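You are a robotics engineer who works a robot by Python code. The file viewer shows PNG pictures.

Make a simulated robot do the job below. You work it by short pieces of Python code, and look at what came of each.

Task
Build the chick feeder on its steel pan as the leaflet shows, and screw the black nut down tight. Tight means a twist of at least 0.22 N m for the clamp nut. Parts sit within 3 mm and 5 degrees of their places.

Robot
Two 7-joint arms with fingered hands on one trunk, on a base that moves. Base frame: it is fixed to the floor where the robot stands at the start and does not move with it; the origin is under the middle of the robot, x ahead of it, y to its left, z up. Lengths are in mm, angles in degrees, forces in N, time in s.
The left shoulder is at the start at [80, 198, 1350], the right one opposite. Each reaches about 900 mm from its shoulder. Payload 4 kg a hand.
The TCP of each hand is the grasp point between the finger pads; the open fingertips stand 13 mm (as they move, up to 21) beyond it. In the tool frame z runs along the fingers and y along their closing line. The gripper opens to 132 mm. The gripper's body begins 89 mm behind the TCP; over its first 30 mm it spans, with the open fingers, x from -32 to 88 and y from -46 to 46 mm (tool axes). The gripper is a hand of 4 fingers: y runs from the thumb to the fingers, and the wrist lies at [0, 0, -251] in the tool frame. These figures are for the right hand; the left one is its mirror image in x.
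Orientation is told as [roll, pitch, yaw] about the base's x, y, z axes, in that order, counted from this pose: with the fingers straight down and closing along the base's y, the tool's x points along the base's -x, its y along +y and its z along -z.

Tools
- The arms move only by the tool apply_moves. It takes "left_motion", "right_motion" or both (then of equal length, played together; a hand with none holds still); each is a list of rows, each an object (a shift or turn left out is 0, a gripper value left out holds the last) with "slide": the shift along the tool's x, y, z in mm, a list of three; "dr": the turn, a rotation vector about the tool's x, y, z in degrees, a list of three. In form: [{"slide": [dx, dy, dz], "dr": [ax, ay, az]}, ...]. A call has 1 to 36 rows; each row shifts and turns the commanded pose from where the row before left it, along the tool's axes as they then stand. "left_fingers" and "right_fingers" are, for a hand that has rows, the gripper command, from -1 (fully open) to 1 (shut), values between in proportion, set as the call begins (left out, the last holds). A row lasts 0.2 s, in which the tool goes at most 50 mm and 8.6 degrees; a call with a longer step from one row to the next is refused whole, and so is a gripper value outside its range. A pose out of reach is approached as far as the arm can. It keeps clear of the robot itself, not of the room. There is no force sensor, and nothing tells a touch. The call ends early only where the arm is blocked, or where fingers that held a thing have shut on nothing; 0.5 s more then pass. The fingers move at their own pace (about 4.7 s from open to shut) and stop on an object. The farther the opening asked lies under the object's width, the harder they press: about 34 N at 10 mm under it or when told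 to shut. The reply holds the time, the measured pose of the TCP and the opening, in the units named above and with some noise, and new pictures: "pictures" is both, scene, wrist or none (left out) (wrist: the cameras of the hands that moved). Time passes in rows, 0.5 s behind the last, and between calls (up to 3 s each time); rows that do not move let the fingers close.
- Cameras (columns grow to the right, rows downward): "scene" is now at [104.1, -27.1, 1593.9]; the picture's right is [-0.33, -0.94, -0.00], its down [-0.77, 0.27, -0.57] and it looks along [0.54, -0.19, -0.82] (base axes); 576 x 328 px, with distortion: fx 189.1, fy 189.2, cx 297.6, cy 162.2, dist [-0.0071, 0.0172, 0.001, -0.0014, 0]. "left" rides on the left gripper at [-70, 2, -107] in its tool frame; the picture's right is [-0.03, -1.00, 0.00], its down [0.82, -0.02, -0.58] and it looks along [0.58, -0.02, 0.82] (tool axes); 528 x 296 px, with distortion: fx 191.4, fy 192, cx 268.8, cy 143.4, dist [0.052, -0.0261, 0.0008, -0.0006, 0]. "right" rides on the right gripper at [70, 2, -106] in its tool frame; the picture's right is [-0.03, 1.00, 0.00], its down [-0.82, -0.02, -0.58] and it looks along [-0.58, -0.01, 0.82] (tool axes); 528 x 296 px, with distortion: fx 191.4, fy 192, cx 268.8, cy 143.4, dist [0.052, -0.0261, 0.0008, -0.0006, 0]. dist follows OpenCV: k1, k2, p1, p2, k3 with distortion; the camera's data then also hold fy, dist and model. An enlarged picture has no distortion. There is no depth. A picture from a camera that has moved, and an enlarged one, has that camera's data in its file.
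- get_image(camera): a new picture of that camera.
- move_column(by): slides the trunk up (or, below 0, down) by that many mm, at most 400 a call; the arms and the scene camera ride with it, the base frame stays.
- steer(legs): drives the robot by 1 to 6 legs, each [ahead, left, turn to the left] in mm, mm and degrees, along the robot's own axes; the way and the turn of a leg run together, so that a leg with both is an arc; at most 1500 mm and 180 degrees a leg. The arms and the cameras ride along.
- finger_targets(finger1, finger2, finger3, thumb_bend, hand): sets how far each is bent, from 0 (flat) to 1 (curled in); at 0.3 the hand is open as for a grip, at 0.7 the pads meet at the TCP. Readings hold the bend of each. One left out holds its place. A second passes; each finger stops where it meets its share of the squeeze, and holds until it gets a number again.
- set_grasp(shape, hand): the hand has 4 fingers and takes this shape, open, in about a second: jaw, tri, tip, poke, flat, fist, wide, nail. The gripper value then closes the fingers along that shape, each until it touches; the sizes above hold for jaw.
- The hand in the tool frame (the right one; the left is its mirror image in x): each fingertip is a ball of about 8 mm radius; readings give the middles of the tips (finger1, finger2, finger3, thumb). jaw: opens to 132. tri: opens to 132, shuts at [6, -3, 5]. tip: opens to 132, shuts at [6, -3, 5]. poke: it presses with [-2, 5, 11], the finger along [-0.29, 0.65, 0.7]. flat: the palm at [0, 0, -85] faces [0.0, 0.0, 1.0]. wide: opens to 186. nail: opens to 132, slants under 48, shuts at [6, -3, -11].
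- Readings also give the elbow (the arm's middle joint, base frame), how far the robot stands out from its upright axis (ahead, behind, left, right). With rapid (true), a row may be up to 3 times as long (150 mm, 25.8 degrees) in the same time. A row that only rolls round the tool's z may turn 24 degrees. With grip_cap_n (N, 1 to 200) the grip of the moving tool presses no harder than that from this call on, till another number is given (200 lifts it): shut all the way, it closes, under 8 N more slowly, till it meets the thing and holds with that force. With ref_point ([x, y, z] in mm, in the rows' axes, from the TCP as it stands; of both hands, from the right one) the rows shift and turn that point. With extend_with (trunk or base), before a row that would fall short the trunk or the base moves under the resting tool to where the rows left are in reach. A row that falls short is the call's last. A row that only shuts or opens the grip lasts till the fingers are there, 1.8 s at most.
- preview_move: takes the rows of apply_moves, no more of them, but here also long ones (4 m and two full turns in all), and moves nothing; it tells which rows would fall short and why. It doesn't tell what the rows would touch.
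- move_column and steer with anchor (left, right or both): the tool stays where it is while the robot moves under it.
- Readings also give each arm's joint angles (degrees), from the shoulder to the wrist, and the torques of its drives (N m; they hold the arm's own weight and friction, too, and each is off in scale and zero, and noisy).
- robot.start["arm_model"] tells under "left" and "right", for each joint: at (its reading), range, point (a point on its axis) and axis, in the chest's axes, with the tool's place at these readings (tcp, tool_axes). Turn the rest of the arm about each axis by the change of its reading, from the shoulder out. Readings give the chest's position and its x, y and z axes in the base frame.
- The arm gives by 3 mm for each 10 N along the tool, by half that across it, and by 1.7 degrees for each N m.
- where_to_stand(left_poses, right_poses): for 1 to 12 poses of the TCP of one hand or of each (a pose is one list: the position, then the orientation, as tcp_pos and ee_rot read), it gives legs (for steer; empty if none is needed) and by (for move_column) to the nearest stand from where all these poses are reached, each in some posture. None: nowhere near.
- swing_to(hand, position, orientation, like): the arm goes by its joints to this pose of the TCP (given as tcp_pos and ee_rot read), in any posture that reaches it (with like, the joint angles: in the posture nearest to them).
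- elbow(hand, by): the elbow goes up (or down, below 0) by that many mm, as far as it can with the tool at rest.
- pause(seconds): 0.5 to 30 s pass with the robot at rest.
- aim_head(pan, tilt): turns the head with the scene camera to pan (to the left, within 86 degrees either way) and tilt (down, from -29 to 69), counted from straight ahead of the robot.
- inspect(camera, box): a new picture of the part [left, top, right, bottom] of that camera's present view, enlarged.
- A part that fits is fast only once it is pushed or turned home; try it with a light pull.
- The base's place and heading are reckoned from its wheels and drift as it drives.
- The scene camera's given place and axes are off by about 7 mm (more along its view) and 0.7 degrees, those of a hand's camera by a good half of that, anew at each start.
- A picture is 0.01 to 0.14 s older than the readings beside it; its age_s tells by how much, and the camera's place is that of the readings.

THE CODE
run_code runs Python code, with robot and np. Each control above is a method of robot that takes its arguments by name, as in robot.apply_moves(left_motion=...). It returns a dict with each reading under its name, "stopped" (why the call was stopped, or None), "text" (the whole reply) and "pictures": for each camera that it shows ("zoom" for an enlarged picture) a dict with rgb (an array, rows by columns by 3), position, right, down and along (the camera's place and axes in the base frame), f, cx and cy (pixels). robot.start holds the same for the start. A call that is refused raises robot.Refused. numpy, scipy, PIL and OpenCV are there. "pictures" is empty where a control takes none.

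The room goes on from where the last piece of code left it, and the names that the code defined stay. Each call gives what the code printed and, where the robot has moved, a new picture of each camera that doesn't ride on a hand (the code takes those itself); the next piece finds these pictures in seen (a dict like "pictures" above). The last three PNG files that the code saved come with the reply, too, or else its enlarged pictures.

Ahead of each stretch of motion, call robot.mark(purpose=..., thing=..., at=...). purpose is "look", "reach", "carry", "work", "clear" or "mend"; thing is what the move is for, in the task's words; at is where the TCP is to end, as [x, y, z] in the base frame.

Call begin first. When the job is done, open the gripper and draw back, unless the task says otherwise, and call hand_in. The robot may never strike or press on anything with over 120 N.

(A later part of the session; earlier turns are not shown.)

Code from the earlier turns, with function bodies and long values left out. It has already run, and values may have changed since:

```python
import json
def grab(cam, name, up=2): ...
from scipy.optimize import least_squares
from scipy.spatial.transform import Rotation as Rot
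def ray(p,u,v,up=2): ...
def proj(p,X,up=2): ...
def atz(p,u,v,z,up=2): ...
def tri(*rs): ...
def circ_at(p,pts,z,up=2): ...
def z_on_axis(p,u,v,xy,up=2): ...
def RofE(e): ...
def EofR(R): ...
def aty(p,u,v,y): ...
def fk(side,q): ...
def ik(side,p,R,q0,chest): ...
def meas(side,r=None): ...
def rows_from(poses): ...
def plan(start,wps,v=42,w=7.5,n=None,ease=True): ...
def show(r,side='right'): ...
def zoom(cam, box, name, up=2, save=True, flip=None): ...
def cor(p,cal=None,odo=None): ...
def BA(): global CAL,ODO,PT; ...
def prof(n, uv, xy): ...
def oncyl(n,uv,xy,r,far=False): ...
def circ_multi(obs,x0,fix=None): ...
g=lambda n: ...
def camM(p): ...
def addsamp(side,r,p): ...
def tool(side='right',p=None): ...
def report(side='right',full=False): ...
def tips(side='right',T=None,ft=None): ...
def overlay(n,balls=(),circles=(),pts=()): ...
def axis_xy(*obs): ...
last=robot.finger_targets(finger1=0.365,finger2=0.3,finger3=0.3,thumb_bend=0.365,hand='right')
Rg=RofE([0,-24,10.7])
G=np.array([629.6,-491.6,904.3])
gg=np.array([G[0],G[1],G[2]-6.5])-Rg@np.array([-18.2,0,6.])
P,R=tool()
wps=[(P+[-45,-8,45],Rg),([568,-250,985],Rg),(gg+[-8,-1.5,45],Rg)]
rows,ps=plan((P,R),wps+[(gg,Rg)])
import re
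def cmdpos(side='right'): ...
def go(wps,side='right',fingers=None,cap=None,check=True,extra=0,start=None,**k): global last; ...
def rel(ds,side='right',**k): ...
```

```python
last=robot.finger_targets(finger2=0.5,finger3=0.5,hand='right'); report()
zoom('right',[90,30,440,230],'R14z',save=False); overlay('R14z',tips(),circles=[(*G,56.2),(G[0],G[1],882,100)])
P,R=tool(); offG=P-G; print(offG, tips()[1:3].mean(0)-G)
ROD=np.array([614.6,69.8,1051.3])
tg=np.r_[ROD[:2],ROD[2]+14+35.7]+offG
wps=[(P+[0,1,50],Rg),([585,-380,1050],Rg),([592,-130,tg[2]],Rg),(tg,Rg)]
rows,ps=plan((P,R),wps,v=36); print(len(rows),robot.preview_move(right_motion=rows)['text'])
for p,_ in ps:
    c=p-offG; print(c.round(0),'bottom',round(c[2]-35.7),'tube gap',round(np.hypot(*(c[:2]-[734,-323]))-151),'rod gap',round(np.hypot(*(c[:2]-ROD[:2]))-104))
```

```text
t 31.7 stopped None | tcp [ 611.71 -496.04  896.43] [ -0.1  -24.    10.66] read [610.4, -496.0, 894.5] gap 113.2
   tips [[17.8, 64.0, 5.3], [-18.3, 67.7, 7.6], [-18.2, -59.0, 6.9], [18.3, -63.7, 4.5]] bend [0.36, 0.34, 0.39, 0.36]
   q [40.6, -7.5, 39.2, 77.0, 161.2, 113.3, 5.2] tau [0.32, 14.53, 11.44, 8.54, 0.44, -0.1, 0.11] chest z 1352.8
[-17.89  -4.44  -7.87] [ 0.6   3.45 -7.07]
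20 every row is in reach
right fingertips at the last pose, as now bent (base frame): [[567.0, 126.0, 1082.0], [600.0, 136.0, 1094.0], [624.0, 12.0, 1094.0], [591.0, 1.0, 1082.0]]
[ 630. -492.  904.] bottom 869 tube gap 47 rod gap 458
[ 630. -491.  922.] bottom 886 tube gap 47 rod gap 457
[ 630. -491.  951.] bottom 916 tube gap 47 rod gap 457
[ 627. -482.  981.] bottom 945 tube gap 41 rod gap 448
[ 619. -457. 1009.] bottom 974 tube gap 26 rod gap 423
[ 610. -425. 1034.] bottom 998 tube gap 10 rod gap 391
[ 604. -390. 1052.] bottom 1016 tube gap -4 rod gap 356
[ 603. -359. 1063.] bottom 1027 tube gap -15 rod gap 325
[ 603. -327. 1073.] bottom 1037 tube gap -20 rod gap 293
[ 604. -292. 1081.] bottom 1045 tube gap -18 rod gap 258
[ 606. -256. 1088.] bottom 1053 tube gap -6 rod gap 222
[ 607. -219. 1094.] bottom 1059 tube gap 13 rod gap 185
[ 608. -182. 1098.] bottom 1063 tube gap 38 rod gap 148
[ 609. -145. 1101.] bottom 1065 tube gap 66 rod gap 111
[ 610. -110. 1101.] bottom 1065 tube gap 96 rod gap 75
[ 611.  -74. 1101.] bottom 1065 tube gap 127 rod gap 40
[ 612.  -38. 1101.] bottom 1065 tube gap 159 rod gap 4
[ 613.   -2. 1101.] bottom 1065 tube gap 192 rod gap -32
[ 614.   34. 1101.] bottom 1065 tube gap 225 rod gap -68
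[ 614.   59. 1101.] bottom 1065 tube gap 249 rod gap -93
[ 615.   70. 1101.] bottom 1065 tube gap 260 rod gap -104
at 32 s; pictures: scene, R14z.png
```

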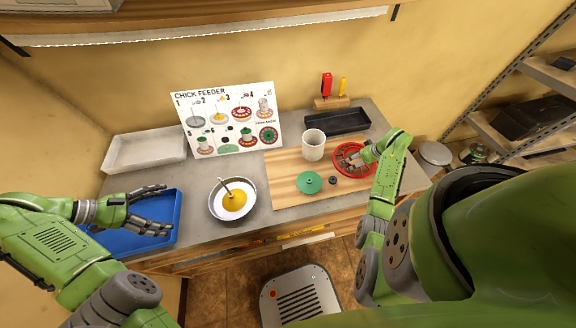

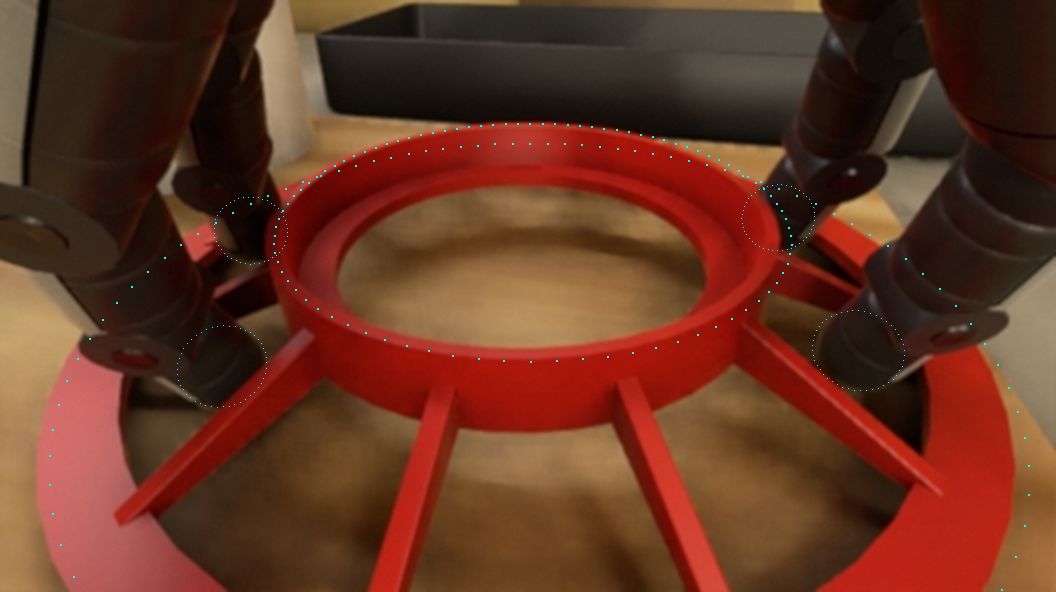

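```python
robot.mark(purpose='carry',thing='red grille',at=[597,63,910])
P,R=cmdpos(),tool()[1]
rows,ps=plan((P,R),[(P+[0,0,45],R)],v=16)
last=robot.apply_moves(right_motion=[{'slide':[0,0,0]}]*2+rows); report()
zoom('right',[90,0,440,200],'R15z')
zoom('left',[210,135,290,190],'L15z')
zoom('scene',[320,125,400,190],'S15z')
```

```text
t 33.3 stopped None | tcp [ 611.88 -494.13  941.52] [ -0.21 -24.09  10.6 ] read [612.3, -494.6, 938.9] gap 113.2
   tips [[17.8, 64.0, 5.3], [-17.5, 67.1, 7.4], [-17.9, -57.7, 9.0], [18.3, -63.7, 4.5]] bend [0.36, 0.34, 0.39, 0.36]
   q [40.4, -7.9, 44.4, 78.6, 156.3, 122.4, 2.4] tau [-0.42, 15.56, 12.6, 8.67, 0.3, 0.06, 0.15] chest z 1352.8
at 33 s; pictures: scene, R15z.png, L15z.png, S15z.png
```

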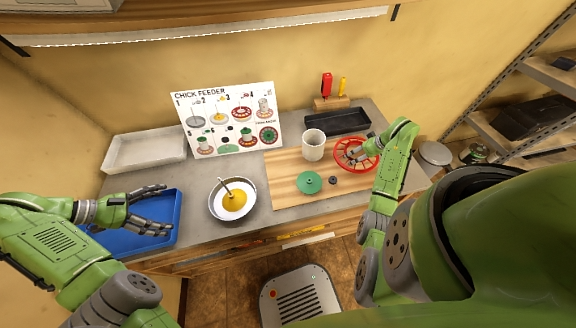

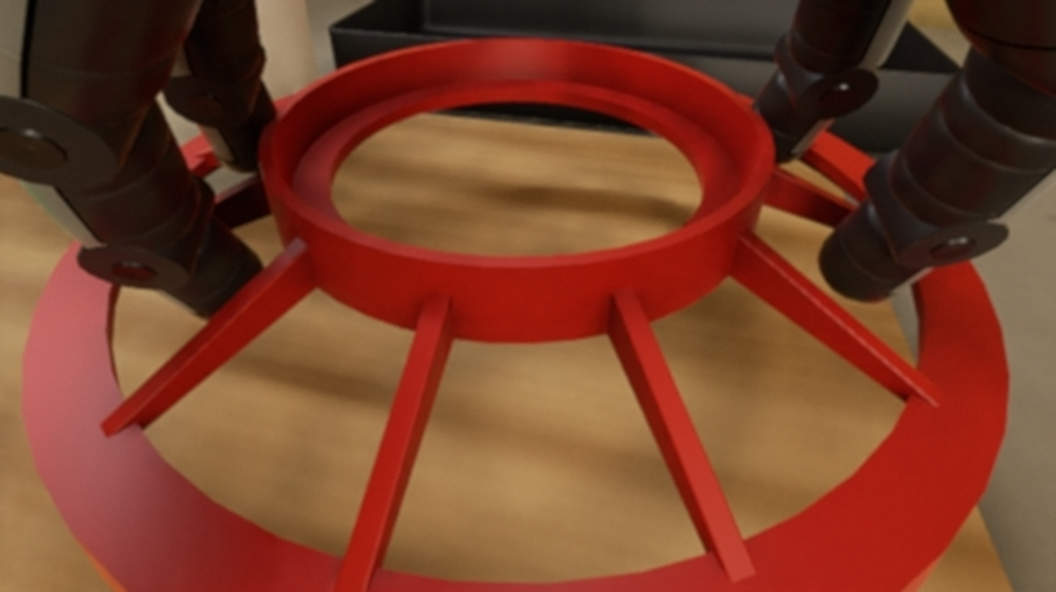

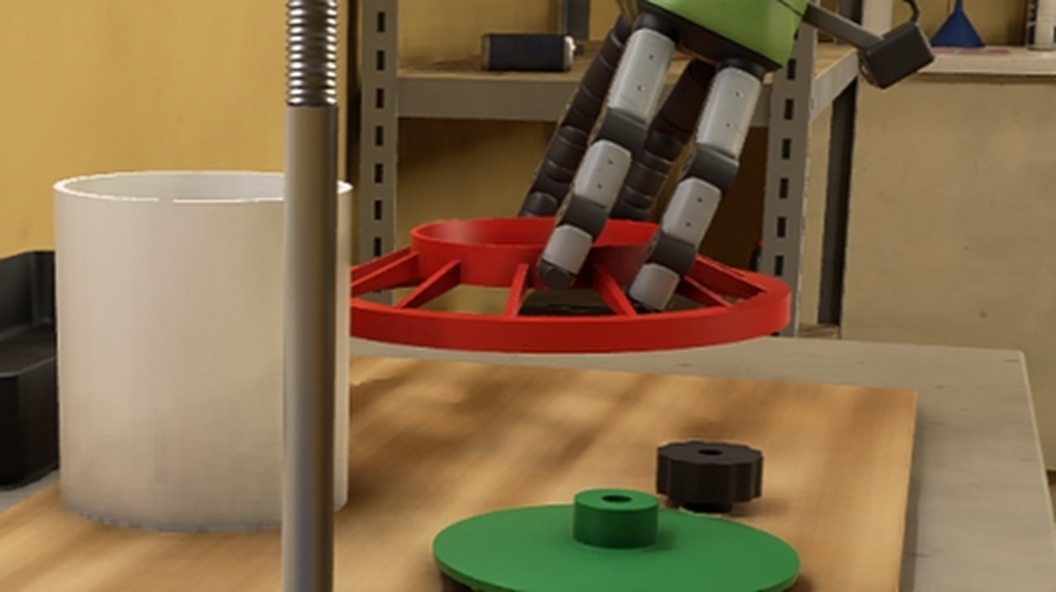

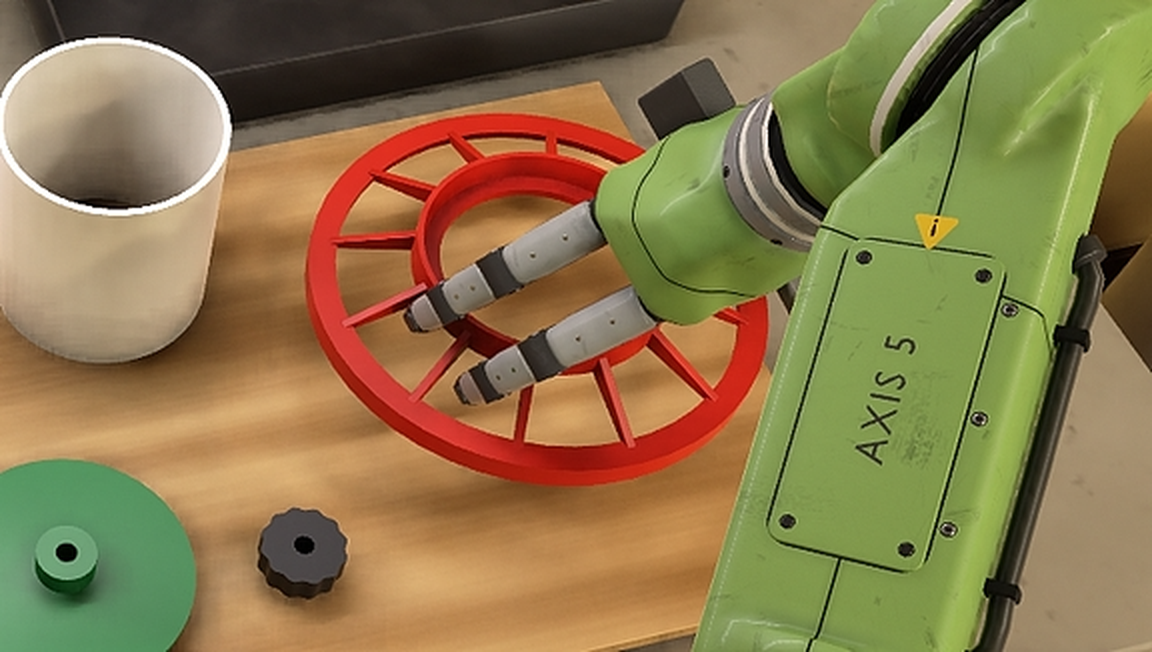

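```python
offG=np.array([-17.4,-7.9,-7.9])
tg=np.r_[ROD[:2],ROD[2]+20+35.7]+offG
go([([608,-488,985],Rg),([586,-380,1055],Rg),([592,-130,tg[2]],Rg),(tg+[0,-6,0],Rg),(tg+[0,0,-45],Rg),([tg[0],tg[1],936],Rg)],v=36)
zoom('right',[90,0,440,200],'R16z')
zoom('left',[195,40,345,140],'L16z')
zoom('scene',[200,165,265,228],'S16z')
```

```text
25 rows; aim [597.2  61.9 936. ] cmd [593.69  61.76 937.59]
t 39.4 stopped None | tcp [592.12  61.2  938.  ] [  0.28 -24.2   10.99] read [591.1, 62.3, 938.4] gap 113.3
   tips [[17.8, 64.0, 5.3], [-17.5, 67.1, 7.4], [-17.9, -57.7, 9.0], [18.3, -63.7, 4.5]] bend [0.36, 0.34, 0.39, 0.36]
   q [-46.0, 4.6, 23.4, 90.5, 125.0, 121.0, 79.4] tau [0.44, 17.34, 11.58, 8.67, -0.33, -0.51, 0.19] chest z 1353.2
at 39 s; pictures: scene, R16z.png, L16z.png, S16z.png
```

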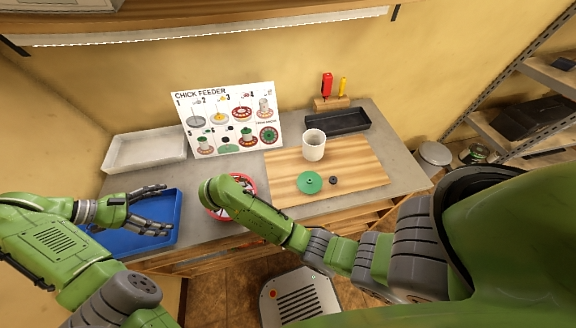

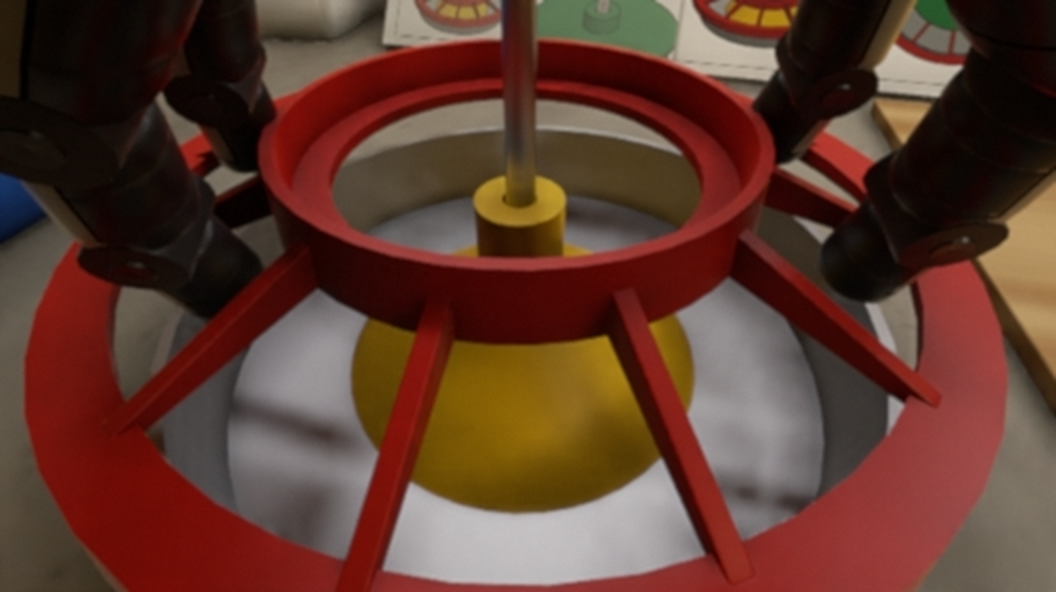

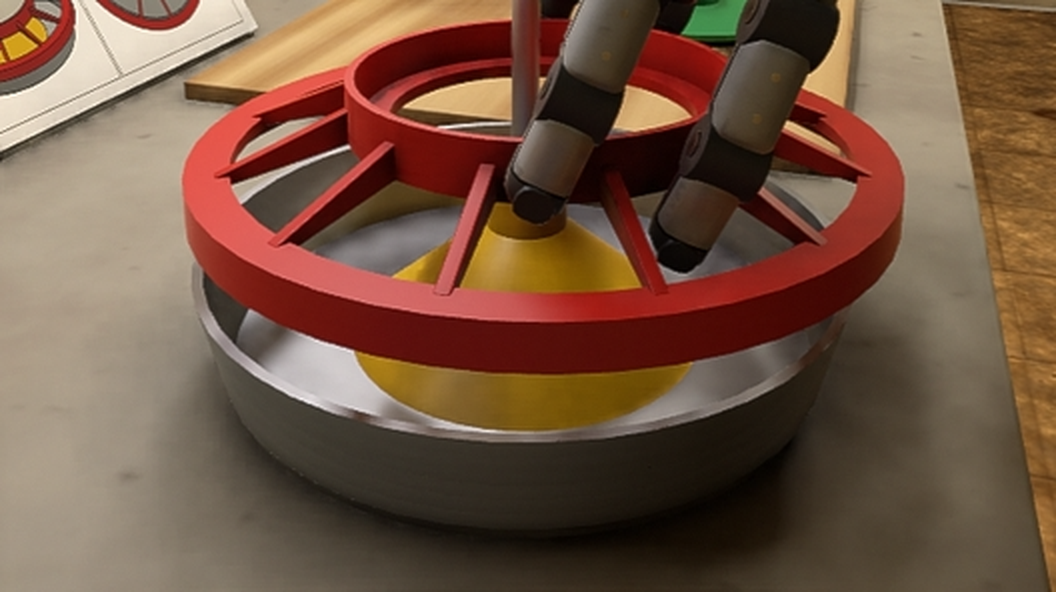

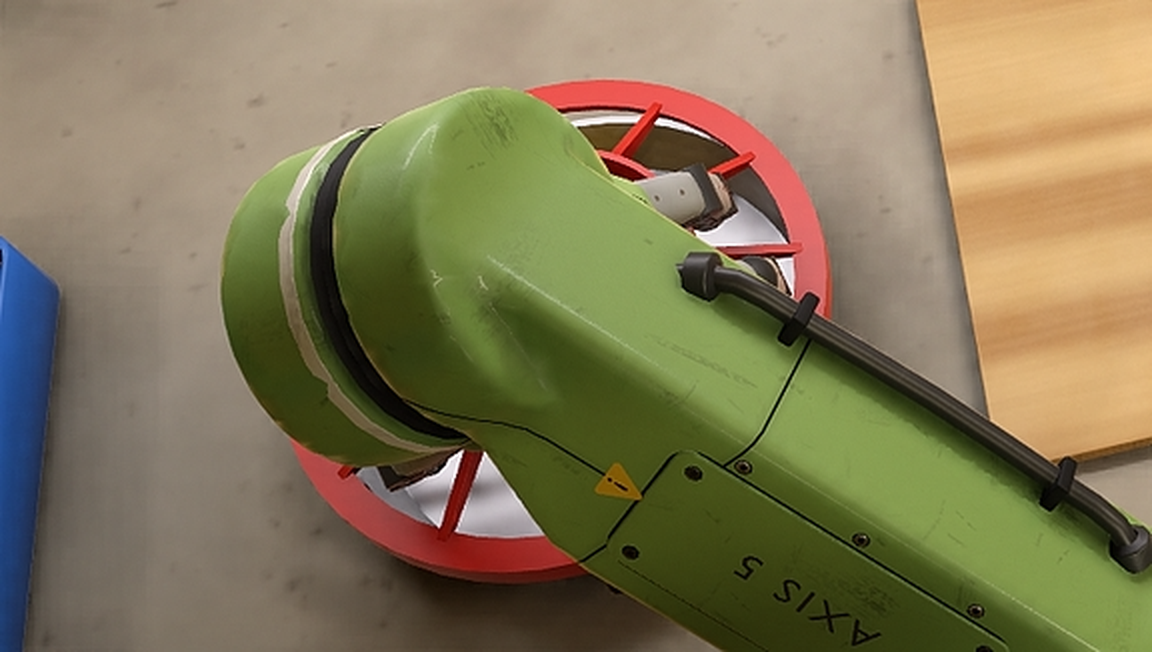

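```python
def fitbody(obs,c0,tilt=True):
    # obs: list of (picture, points, radius, height along the axis from the reference point)
    def f(x):
        n_=np.array([x[3],x[4],1.]) if tilt else np.array([0,0,1.]); n_/=np.linalg.norm(n_); res=[]
        a=np.cross(n_,[0,1,0]);a/=np.linalg.norm(a);b=np.cross(n_,a);t=np.linspace(0,2*np.pi,721)
        for n,pts,r,h in obs:
            p=cor(n); X=x[:3]+n_*h+r*(np.outer(np.cos(t),a)+np.outer(np.sin(t),b)); U=proj(p,X)
            for q in pts:
                i=np.argmin(np.linalg.norm(U[:-1]-q,axis=1)); T=U[i+1]-U[i]; T/=np.linalg.norm(T); d=np.array(q)-U[i]
                res.append((T[0]*d[1]-T[1]*d[0])/(2*p['f'])*((X[i]-p['position'])@p['along']))
        return np.r_[res,1e-3*x[3:]]
    s=least_squares(f,np.r_[c0,0,0],x_scale=[1,1,1,.01,.01],diff_step=None)
    return s.x[:3],np.degrees(s.x[3:]),round(float(np.std(s.fun)),2)
oL=[('L16z',[(182,182),(905,182),(545,322),(300,286),(790,288),(240,105)],100,-22.3),('L16z',[(343,80),(440,29),(430,127),(640,137)],56.2,0)]
oR=[('R16z',[(258,163),(776,150),(490,40),(520,271),(330,236),(700,237)],56.2,0),('R16z',[(24,380),(1007,372),(74,530),(960,530)],100,-22.3)]
oS=[('S16z',[(610,79),(831,290)],100,-22.3)]
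for o in (oL,oR,oL+oR+oS): print(fitbody(o,[610,69,945]))
print('rod',axis_xy(('L16z',(525,40)),('R16z',(519.5,120))))
print('pan',fitbody([('L16z',[(192,275),(525,441),(300,400),(750,400)],95.2,0)],[615,70,892],False))
print('pan',fitbody([('L10z',[(108,277),(938,280),(525,477),(480,78)],95.2,0)],[615,70,892],False))
```

```text
(array([608.86,  67.8 , 946.09]), array([ 0.13, -1.53]), 0.3)
(array([609.72,  68.71, 945.3 ]), array([ 0.8 , -0.82]), 0.14)
(array([609.28,  68.27, 946.07]), array([ 0.34, -1.49]), 0.42)
rod (array([614.17,  68.77]), array([955.27, 941.39]), array([-0.,  0.]))
pan (array([614.46,  66.18, 892.51]), array([0., 0.]), 0.11)
pan (array([615.13,  67.05, 892.79]), array([0., 0.]), 0.08)
at 39 s; pictures: none, as the robot has not moved
```

```python
P,R=cmdpos(),tool()[1]
R2_=Rot.from_euler('xy',[-1.2,-0.3],degrees=True).as_matrix()@R
go([(P+[4.6,0.3,-14],R2_)],start=(P,R),v=6)
zoom('right',[90,0,440,200],'R17z')
zoom('left',[195,40,345,140],'L17z')
```

```text
3 rows; aim [598.29  62.06 923.59] cmd [598.33  61.98 923.64]
t 40.4 stopped None | tcp [598.43  62.39 925.18] [ -0.93 -24.05  11.38] read [597.4, 61.6, 924.3] gap 113.3
   tips [[17.8, 64.0, 5.3], [-17.5, 67.1, 7.4], [-17.9, -57.7, 9.0], [18.3, -63.7, 4.5]] bend [0.36, 0.34, 0.39, 0.36]
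   q [-45.9, 5.9, 21.6, 88.5, 125.9, 118.2, 80.9] tau [-0.39, 17.04, 11.25, 9.37, -0.21, -0.57, 0.31] chest z 1353.2
at 40 s; pictures: scene, R17z.png, L17z.png
```

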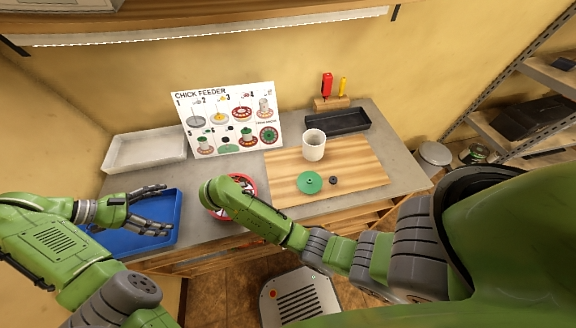

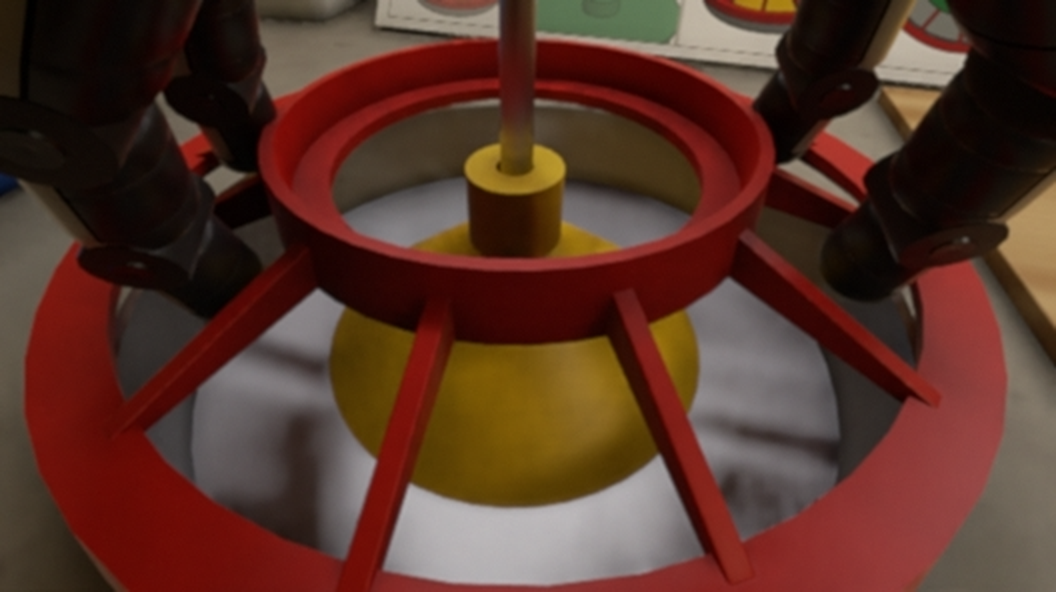

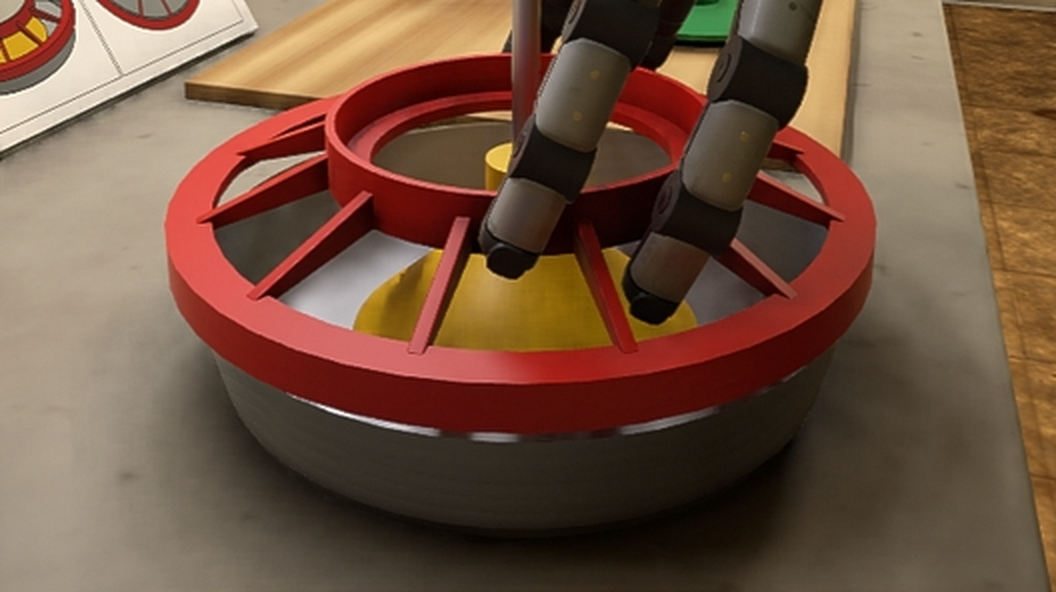

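```python
oL=[('L17z',[(164,230),(877,228),(520,383),(290,346),(760,343),(230,140)],100,-22.3),('L17z',[(325,127),(440,60),(420,185),(630,187)],56.2,0)]
oR=[('R17z',p,r,h) for n,p,r,h in oR]
for o in (oL,oR,oL+oR): c,t,s=fitbody(o,[614,69,932]); print(c,t,s)
rxy=axis_xy(('L17z',(525,40)),('R17z',(517,120)))[0]; print('rod',rxy)
d=rxy-c[:2]; print(d)
assert np.linalg.norm(d)<2.5
rel([[0.6*d[0],0.6*d[1],-4],[0.6*d[0],0.6*d[1],-14]],v=5)
zoom('right',[90,0,440,200],'R18z')
zoom('left',[195,40,345,140],'L18z')
zoom('left',[205,55,335,205],'L18y')
```

```text
[615.13  67.54 932.57] [ 0.09 -0.37] 0.18
[616.06  69.98 932.37] [0.72 0.29] 0.15
[615.46  69.26 933.05] [ 0.36 -0.58] 0.49
rod [614.14  69.54]
[-1.31  0.27]
4 rows; aim [597.54  62.14 909.64] cmd [597.58  62.02 909.63]
t 41.7 stopped None | tcp [597.21  61.92 910.69] [ -0.95 -24.16  11.56] read [599.0, 61.9, 910.0] gap 113.3
   tips [[17.8, 64.0, 5.3], [-17.5, 67.1, 7.4], [-17.9, -57.7, 9.0], [18.3, -63.7, 4.5]] bend [0.36, 0.34, 0.39, 0.36]
   q [-45.9, 5.9, 19.9, 88.0, 127.7, 114.9, 83.3] tau [-0.73, 16.66, 10.45, 8.92, -0.11, -0.36, 0.2] chest z 1353.2
at 42 s; pictures: scene, R18z.png, L18z.png, L18y.png
```

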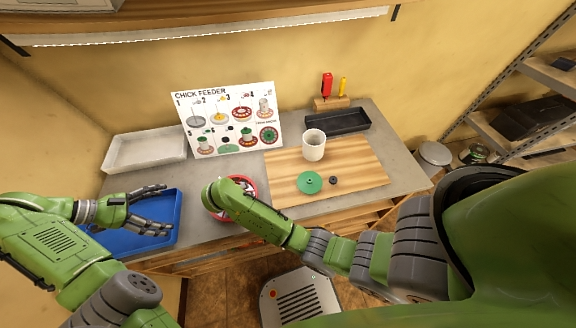

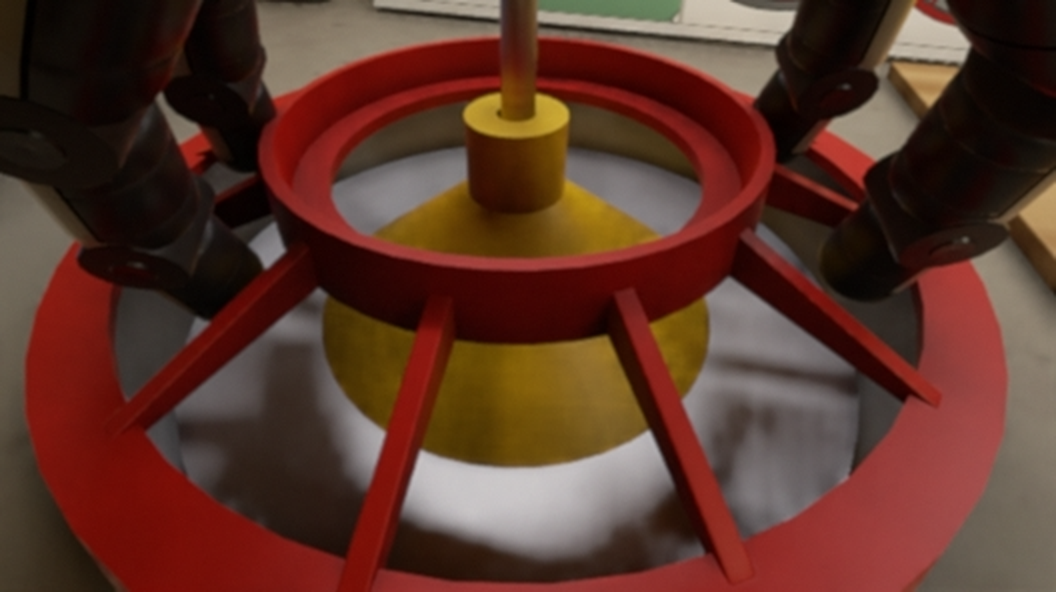

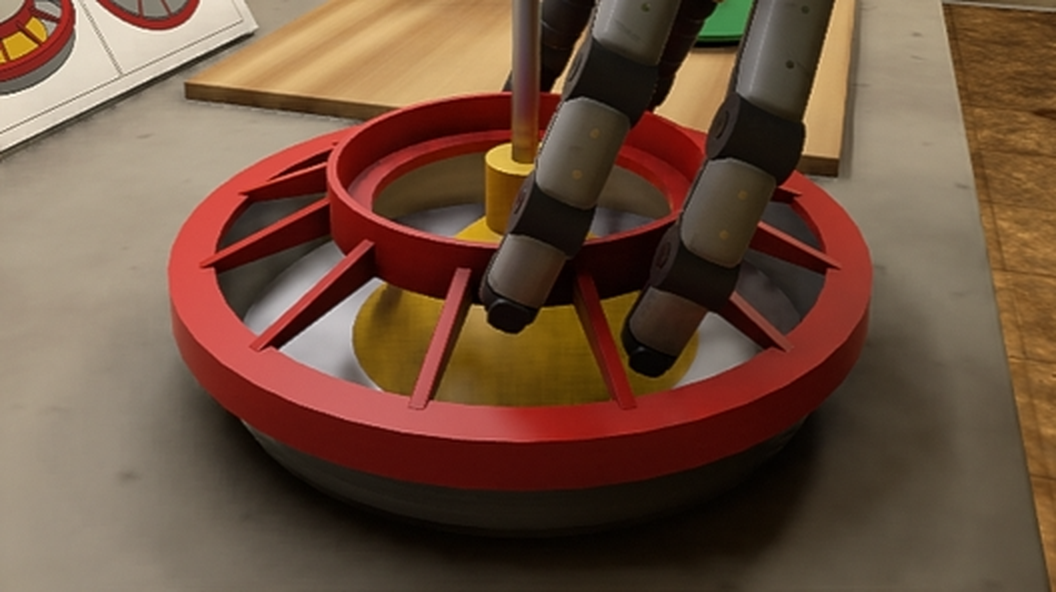

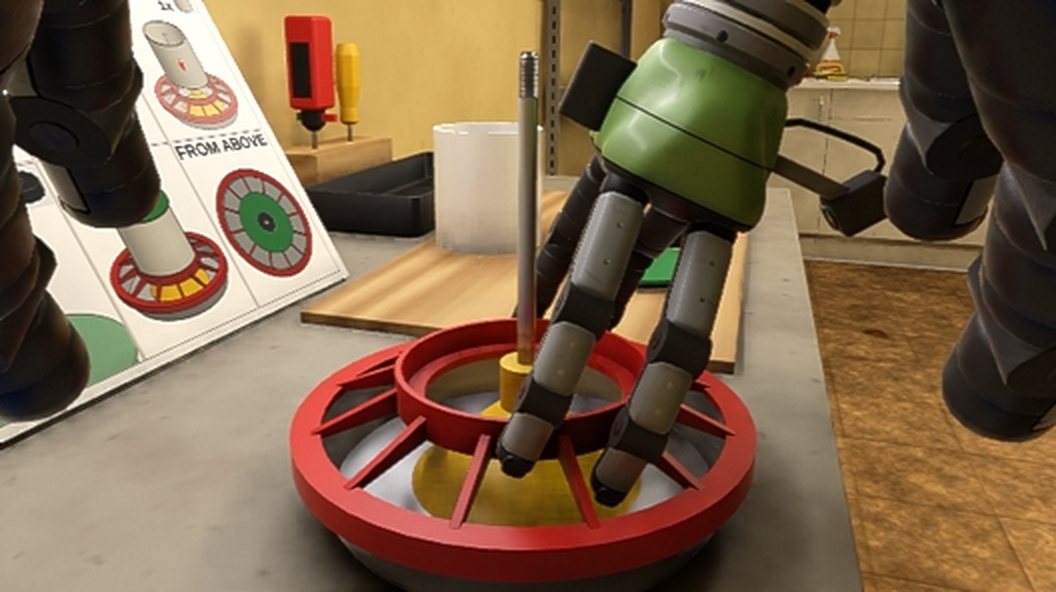

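```python
def cmdpose(side='right'):
    P,R=tool(side); ft=np.array(last[side+'_fingertips']); 
    def at(sl):
        t=robot.preview_move(**{side+'_motion':[{'slide':list(map(float,sl))}]})['text']
        return np.array(json.loads(re.search(r'\(base frame\): (\[\[.*\]\])',t).group(1))).mean(0)
    S=np.r_[np.eye(3),-np.eye(3)]*300+np.linspace(-.4,.4,6)[:,None]; F=np.array([at(s) for s in S]); A=S+ft.mean(0)
    Rk=Rot.align_vectors(F-F.mean(0),A-A.mean(0))[0].as_matrix(); Pk=F.mean(0)-Rk@A.mean(0)
    return Pk,Rk,np.abs(A@Rk.T+Pk-F).max()
robot.mark(purpose='clear',thing='red grille',at=[560,50,975])
last=robot.finger_targets(finger1=0.33,finger2=0.27,finger3=0.3,hand='right'); report()
zoom('left',[195,40,345,140],'L19z')
zoom('right',[90,0,440,200],'R19z')
import time; t0=time.time()
try:
    Pk,Rk,e=cmdpose(); print(Pk,EofR(Rk),e,time.time()-t0)
except Exception as ex: print('cmdpose',repr(ex))
```

```text
t 42.9 stopped None | tcp [596.76  62.16 910.52] [ -0.94 -24.13  11.58] read [598.6, 62.1, 909.7] gap 118.8
   tips [[18.0, 69.4, 5.0], [-17.7, 72.6, 6.1], [-17.9, -65.0, 9.2], [18.3, -63.7, 4.5]] bend [0.33, 0.3, 0.35, 0.36]
   q [-45.9, 5.8, 19.9, 88.0, 127.7, 114.9, 83.3] tau [0.18, 16.08, 11.02, 8.93, -0.2, -0.4, 0.2] chest z 1353.2
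[597.66  62.14 909.46] [ -1.18 -24.17  11.54] 0.3308265299365871 2.1404707431793213
at 43 s; pictures: scene, L19z.png, R19z.png
```

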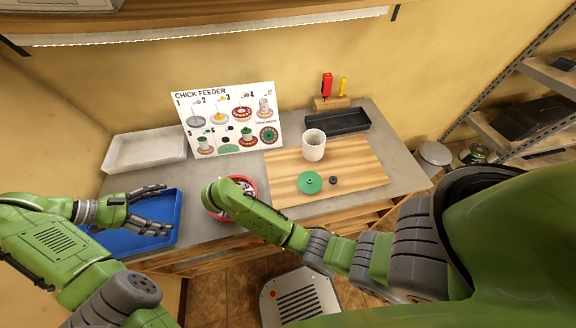

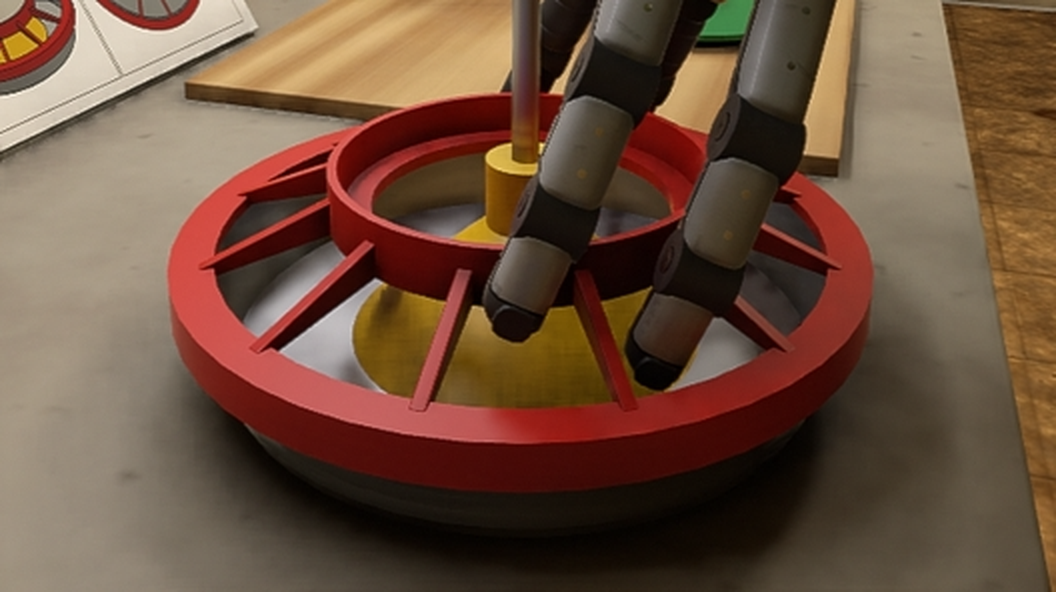

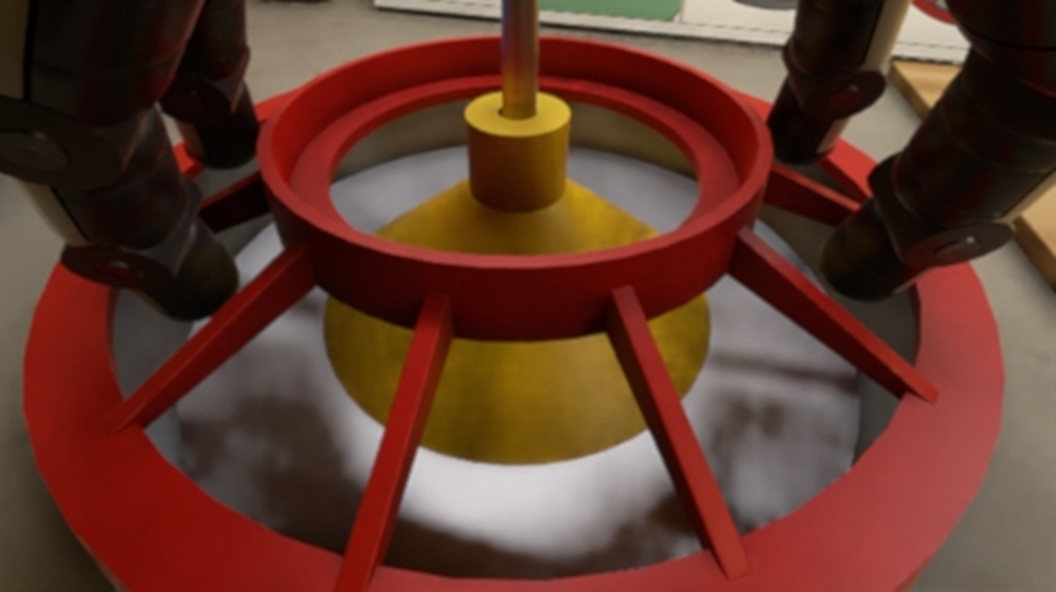

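```python
def go(wps,side='right',fingers=None,cap=None,check=True,extra=0,pre=0,start=None,dry=False,**k):
    global last
    if start is None:
        Pk,Rk,e=cmdpose(side); assert e<1.5 and np.linalg.norm(Pk-tool(side)[0])<12,(Pk,e); start=(Pk,Rk)
    rows,ps=plan(start,wps,**k); rows=[{'slide':[0,0,0]}]*pre+rows+[{'slide':[0,0,0]}]*extra
    if check or dry:
        t=robot.preview_move(**{side+'_motion':rows})['text']
        if dry: print(len(rows),t); return ps
        if 'every row is in reach' not in t: print('NOT MOVED',len(rows),t); raise RuntimeError('preview')
    kw={side+'_motion':rows}
    if fingers is not None: kw[side+'_fingers']=fingers
    if cap is not None: kw['grip_cap_n']=cap
    last=robot.apply_moves(**kw); print(len(rows),'rows; aim',np.array(wps[-1][0]))
    return report(side)
def rel(ds,side='right',**k):
    P,R,e=cmdpose(side); return go([(P+np.array(d,float),R) for d in ds],side=side,start=(P,R),**k)
TB=np.array([733.6,-323.2,980.2]); Rt=RofE([0,-10,10])
gt=TB+[0,0,-23]-Rt@np.array([0,0,7.])
P,R,_=cmdpose()
robot.mark(purpose='reach',thing='white tube',at=gt.round(0).tolist())
wps=[(P+[-7,-1,42],R),([566,35,975],RofE([0,-22,11])),([572,-45,1000],RofE([0,-19,11])),([665,-240,1016],RofE([0,-12,10])),(gt+[-5,0,48],Rt)]
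ps=go(wps,dry=True,v=38)
ft=np.array(last['right_fingertips'])
for p,Rr_ in ps[:8]: print(p.round(0),(p+ft@Rr_.T)[[1,3]].round(0).tolist())
go(wps,v=38)
zoom('right',[120,10,410,200],'R20z',save=False); overlay('R20z',tips(),circles=[(*TB,51.3),(TB[0],TB[1],869.3,51.3)])
zoom('left',[195,40,345,140],'L20z')
zoom('scene',[200,165,265,228],'S20z')
```

```text
14 every row is in reach
right fingertips at the last pose, as now bent (base frame): [[699.0, -258.0, 1004.0], [733.0, -248.0, 1009.0], [757.0, -384.0, 1006.0], [722.0, -389.0, 1004.0]]
[598.  62. 909.] [[602.0, 137.0, 910.0], [595.0, -3.0, 899.0]]
[596.  62. 930.] [[600.0, 137.0, 930.0], [594.0, -4.0, 919.0]]
[586.  59. 958.] [[591.0, 134.0, 958.0], [584.0, -7.0, 947.0]]
[566.  30. 977.] [[571.0, 105.0, 978.0], [563.0, -35.0, 966.0]]
[568.  -7. 992.] [[573.0, 68.0, 992.0], [565.0, -72.0, 981.0]]
[ 572.  -47. 1000.] [[577.0, 28.0, 1000.0], [569.0, -112.0, 990.0]]
[ 581.  -84. 1005.] [[586.0, -9.0, 1005.0], [577.0, -149.0, 995.0]]
[ 595. -121. 1009.] [[600.0, -46.0, 1008.0], [591.0, -186.0, 1000.0]]
14 rows; aim [ 727.4  -323.41 1012.09]
t 46.5 stopped None | tcp [ 729.97 -323.73 1014.51] [ 0.29 -9.84 10.2 ] read [728.9, -325.2, 1012.8] gap 115.9
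   tips [[18.0, 69.4, 5.0], [-17.9, 76.5, 4.1], [-18.3, -73.0, 5.3], [18.1, -61.4, 5.0]] bend [0.33, 0.27, 0.3, 0.35]
   q [9.4, 14.6, 44.6, 61.9, 125.4, 145.8, 13.8] tau [-0.56, 23.91, 9.54, 11.18, -0.58, 0.44, 0.02] chest z 1353.3
at 47 s; pictures: scene, R20z.png, L20z.png, S20z.png
```

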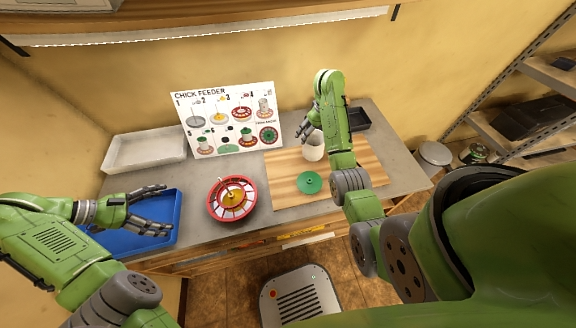

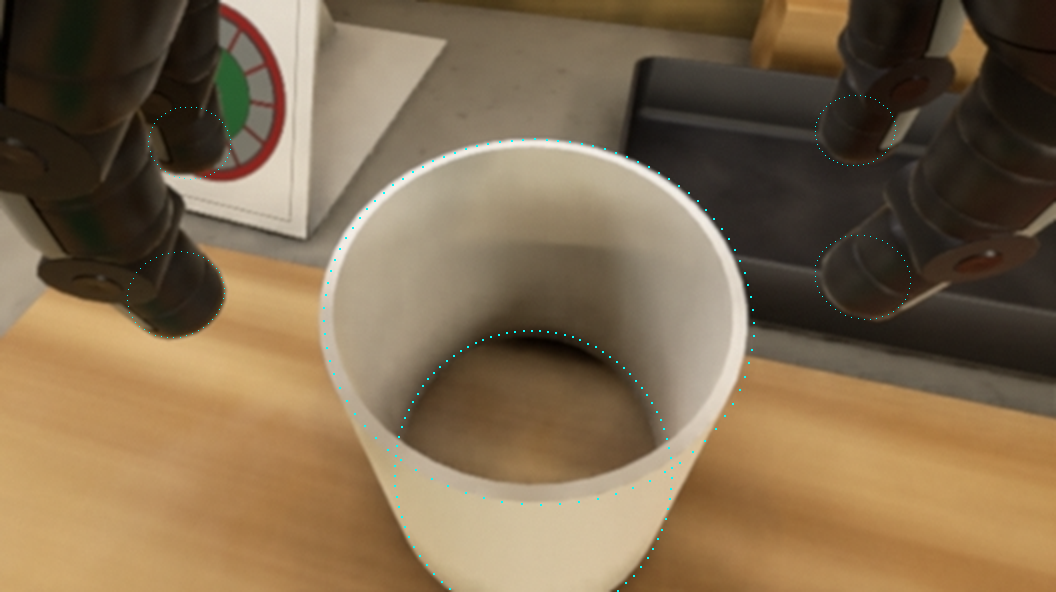

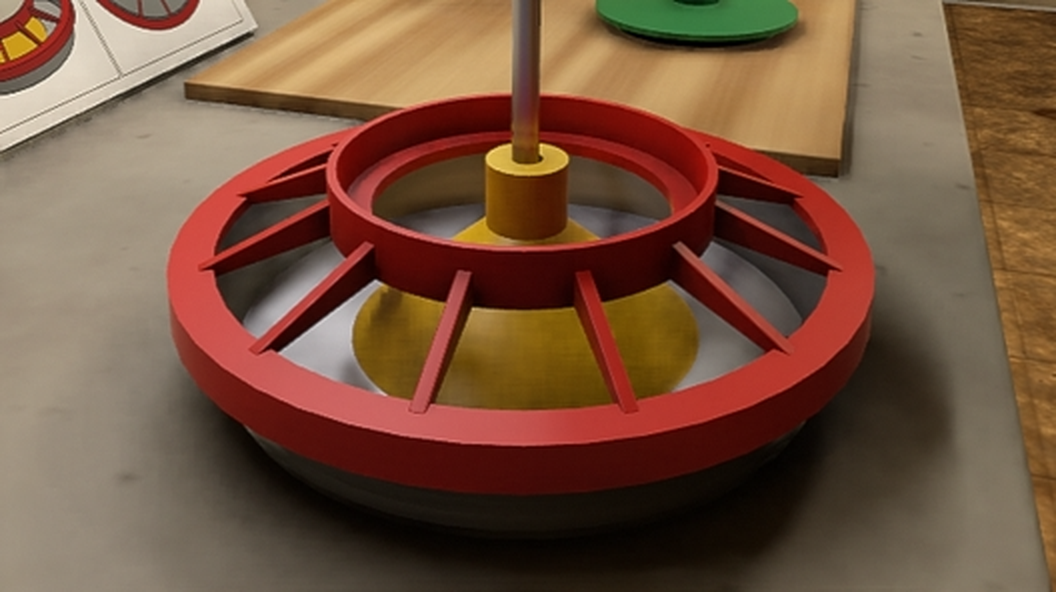

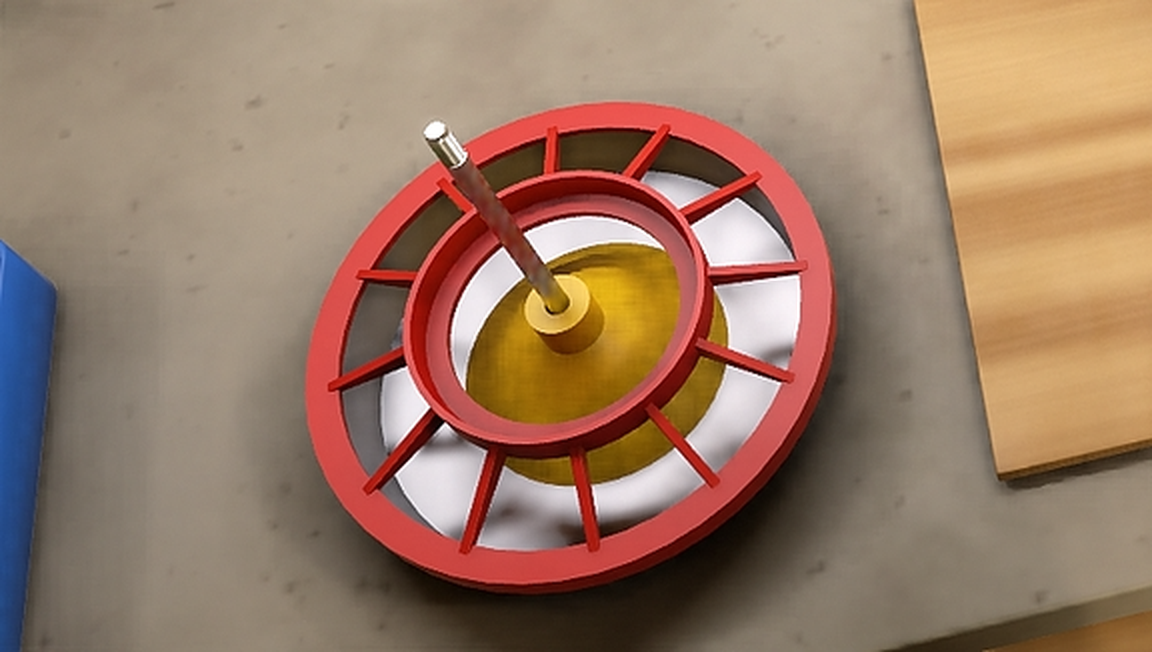

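```python
o=[('L20z',[(167,282),(875,280),(520,445),(290,404),(760,400),(230,183)],100,-22.3),('L20z',[(326,176),(719,175),(520,94),(522,252)],56.2,0),
   ('S20z',[(305,392),(834,282),(622,102),(520,585),(750,155),(370,520)],100,-22.3),('S20z',[(404,335),(708,275),(585,170),(528,444)],56.2,0)]
print('grille',fitbody(o,[615,69,918]),'rod',axis_xy(('L20z',(525,120)),('S20z',(556,303))),axis_xy(('L20z',(525.5,10)),('S20z',(435,131))))
print('ledge',fitbody([('L20z',[(520,131)],53.2,0),('S20z',[(590,193),(422,335)],53.2,0)],[615,69,906],False))
c,t,s=fitbody([('R20z',[(319,318),(749,325),(533,139),(535,502),(380,440),(690,445)],51.0,0),('Ld2',[(169,407),(579,407),(375,427)],51.0,0)],TB,False); print('tube',c,s)
last=robot.set_grasp(shape='jaw',hand='right')
TB=c; gt=TB+[0,0,-23]-Rt@np.array([0,0,7.])
go([(gt,Rt)],v=14,fingers=-0.85,cap=15)
zoom('right',[100,0,430,230],'R21z',save=False); overlay('R21z',tips(),circles=[(*TB,51.),(TB[0],TB[1],869.3,51.)])
print(tips()-TB)
```

```text
grille (array([615.17,  70.61, 917.86]), array([ 0.3 , -1.14]), 1.29) rod (array([613.98,  70.92]), array([930.39, 920.57]), array([ 0., -0.])) (array([614.23,  70.33]), array([ 962.88, 1052.27]), array([ 0., -0.]))
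ledge (array([615.32,  72.19, 905.98]), array([0., 0.]), 0.0)
tube [ 733.07 -322.49  980.57] 0.59
4 rows; aim [ 731.87 -322.7   964.46]
t 48.7 stopped None | tcp [ 732.84 -322.51  964.78] [ 0.26 -9.75 10.19] read [734.0, -323.3, 964.4] gap 119.0
   tips [[17.8, 69.0, 4.5], [-17.4, 68.9, 5.0], [-18.2, -69.3, 5.4], [17.6, -68.8, 4.4]] bend [0.33, 0.33, 0.33, 0.34]
   q [9.2, 14.3, 38.7, 61.9, 134.1, 133.7, 22.7] tau [0.18, 20.35, 13.36, 9.05, 0.03, -0.14, 0.2] chest z 1353.3
[[-29.    64.93 -22.93]
 [  5.24  70.99 -17.46]
 [ 30.64 -64.86 -18.33]
 [ -4.34 -70.64 -23.41]]
at 49 s; pictures: scene, R21z.png
```

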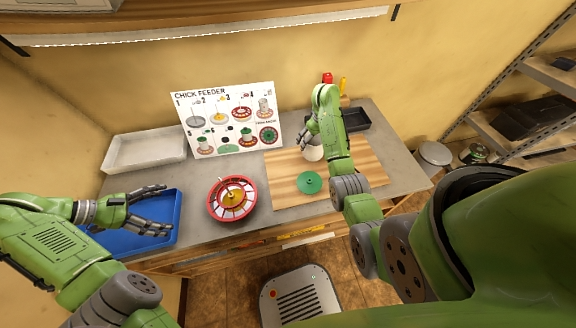

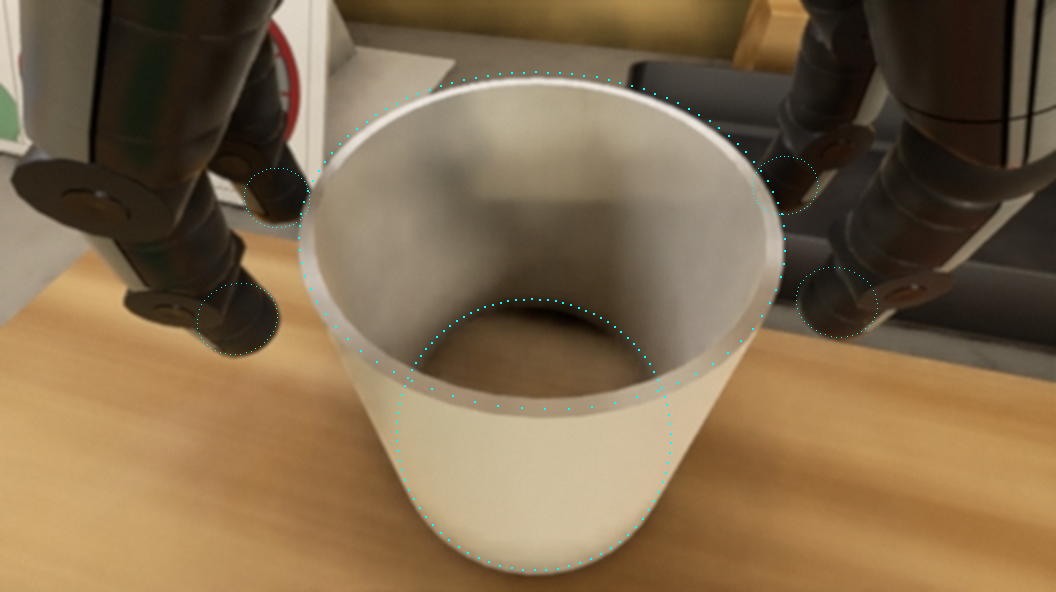

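```python
last=robot.apply_moves(right_motion=[{'slide':[0,0,0]}],right_fingers=0.2,grip_cap_n=16); P,R=report()
zoom('right',[100,0,430,230],'R22z',save=False); overlay('R22z',tips(),circles=[(*TB,51.),(TB[0],TB[1],869.3,51.)])
HUB=np.array([615.1,70.2,917.9])
overlay('S20z',circles=[(*HUB,56.2),(HUB[0],HUB[1],HUB[2]-22.3,100)]); overlay('L20z',circles=[(*HUB,56.2),(HUB[0],HUB[1],HUB[2]-22.3,100)])
offT=P-np.r_[tips().mean(0)[:2],869.3]; print(offT)
tt=np.r_[HUB[:2],ROD[2]+14]+offT
wps=[(P+[-1,0,50],Rt),([690,-210,tt[2]-12],Rt),([640,-40,tt[2]],Rt),(tt+[0,-6,0],Rt),(tt+[0,0,-45],Rt),(np.r_[HUB[:2],HUB[2]+12]+offT,Rt)]
ps=go(wps,dry=True,v=36)
for p,_ in ps: c=p-offT; print(c.round(0),round(np.hypot(*(c[:2]-ROD[:2]))))
```

```text
t 50.1 stopped None | tcp [ 732.85 -322.72  964.77] [ 0.22 -9.74 10.17] read [734.0, -323.5, 964.4] gap 90.9
   tips [[17.8, 51.4, 5.1], [-17.5, 50.2, 6.4], [-17.4, -54.4, 4.7], [19.4, -56.0, 6.5]] bend [0.43, 0.45, 0.42, 0.43]
   q [9.2, 14.2, 38.8, 61.9, 134.1, 133.7, 22.7] tau [0.24, 20.9, 13.09, 8.76, 0.0, -0.11, 0.17] chest z 1353.3
[-0.77  2.07 95.47]
21 every row is in reach
right fingertips at the last pose, as now bent (base frame): [[588.0, 120.0, 1017.0], [624.0, 125.0, 1022.0], [642.0, 22.0, 1023.0], [606.0, 14.0, 1016.0]]
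[ 733. -324.  869.] 412
[ 733. -325.  885.] 412
[ 733. -325.  914.] 412
[ 731. -320.  945.] 407
[ 724. -305.  977.] 390
[ 716. -281. 1008.] 366
[ 705. -254. 1033.] 336
[ 695. -226. 1049.] 306
[ 686. -199. 1055.] 278
[ 677. -169. 1059.] 247
[ 667. -136. 1062.] 212
[ 657. -102. 1064.] 177
[ 648.  -67. 1065.] 141
[ 639.  -34. 1065.] 106
[ 628.    6. 1065.] 65
[ 619.   44. 1065.] 26
[ 615.   64. 1065.] 6
[ 615.   70. 1033.] 1
[615.  70. 998.] 1
[615.  70. 964.] 1
[615.  70. 940.] 1
[615.  70. 930.] 1
at 50 s; pictures: scene, R22z.png, S20z.png, L20z.png
```

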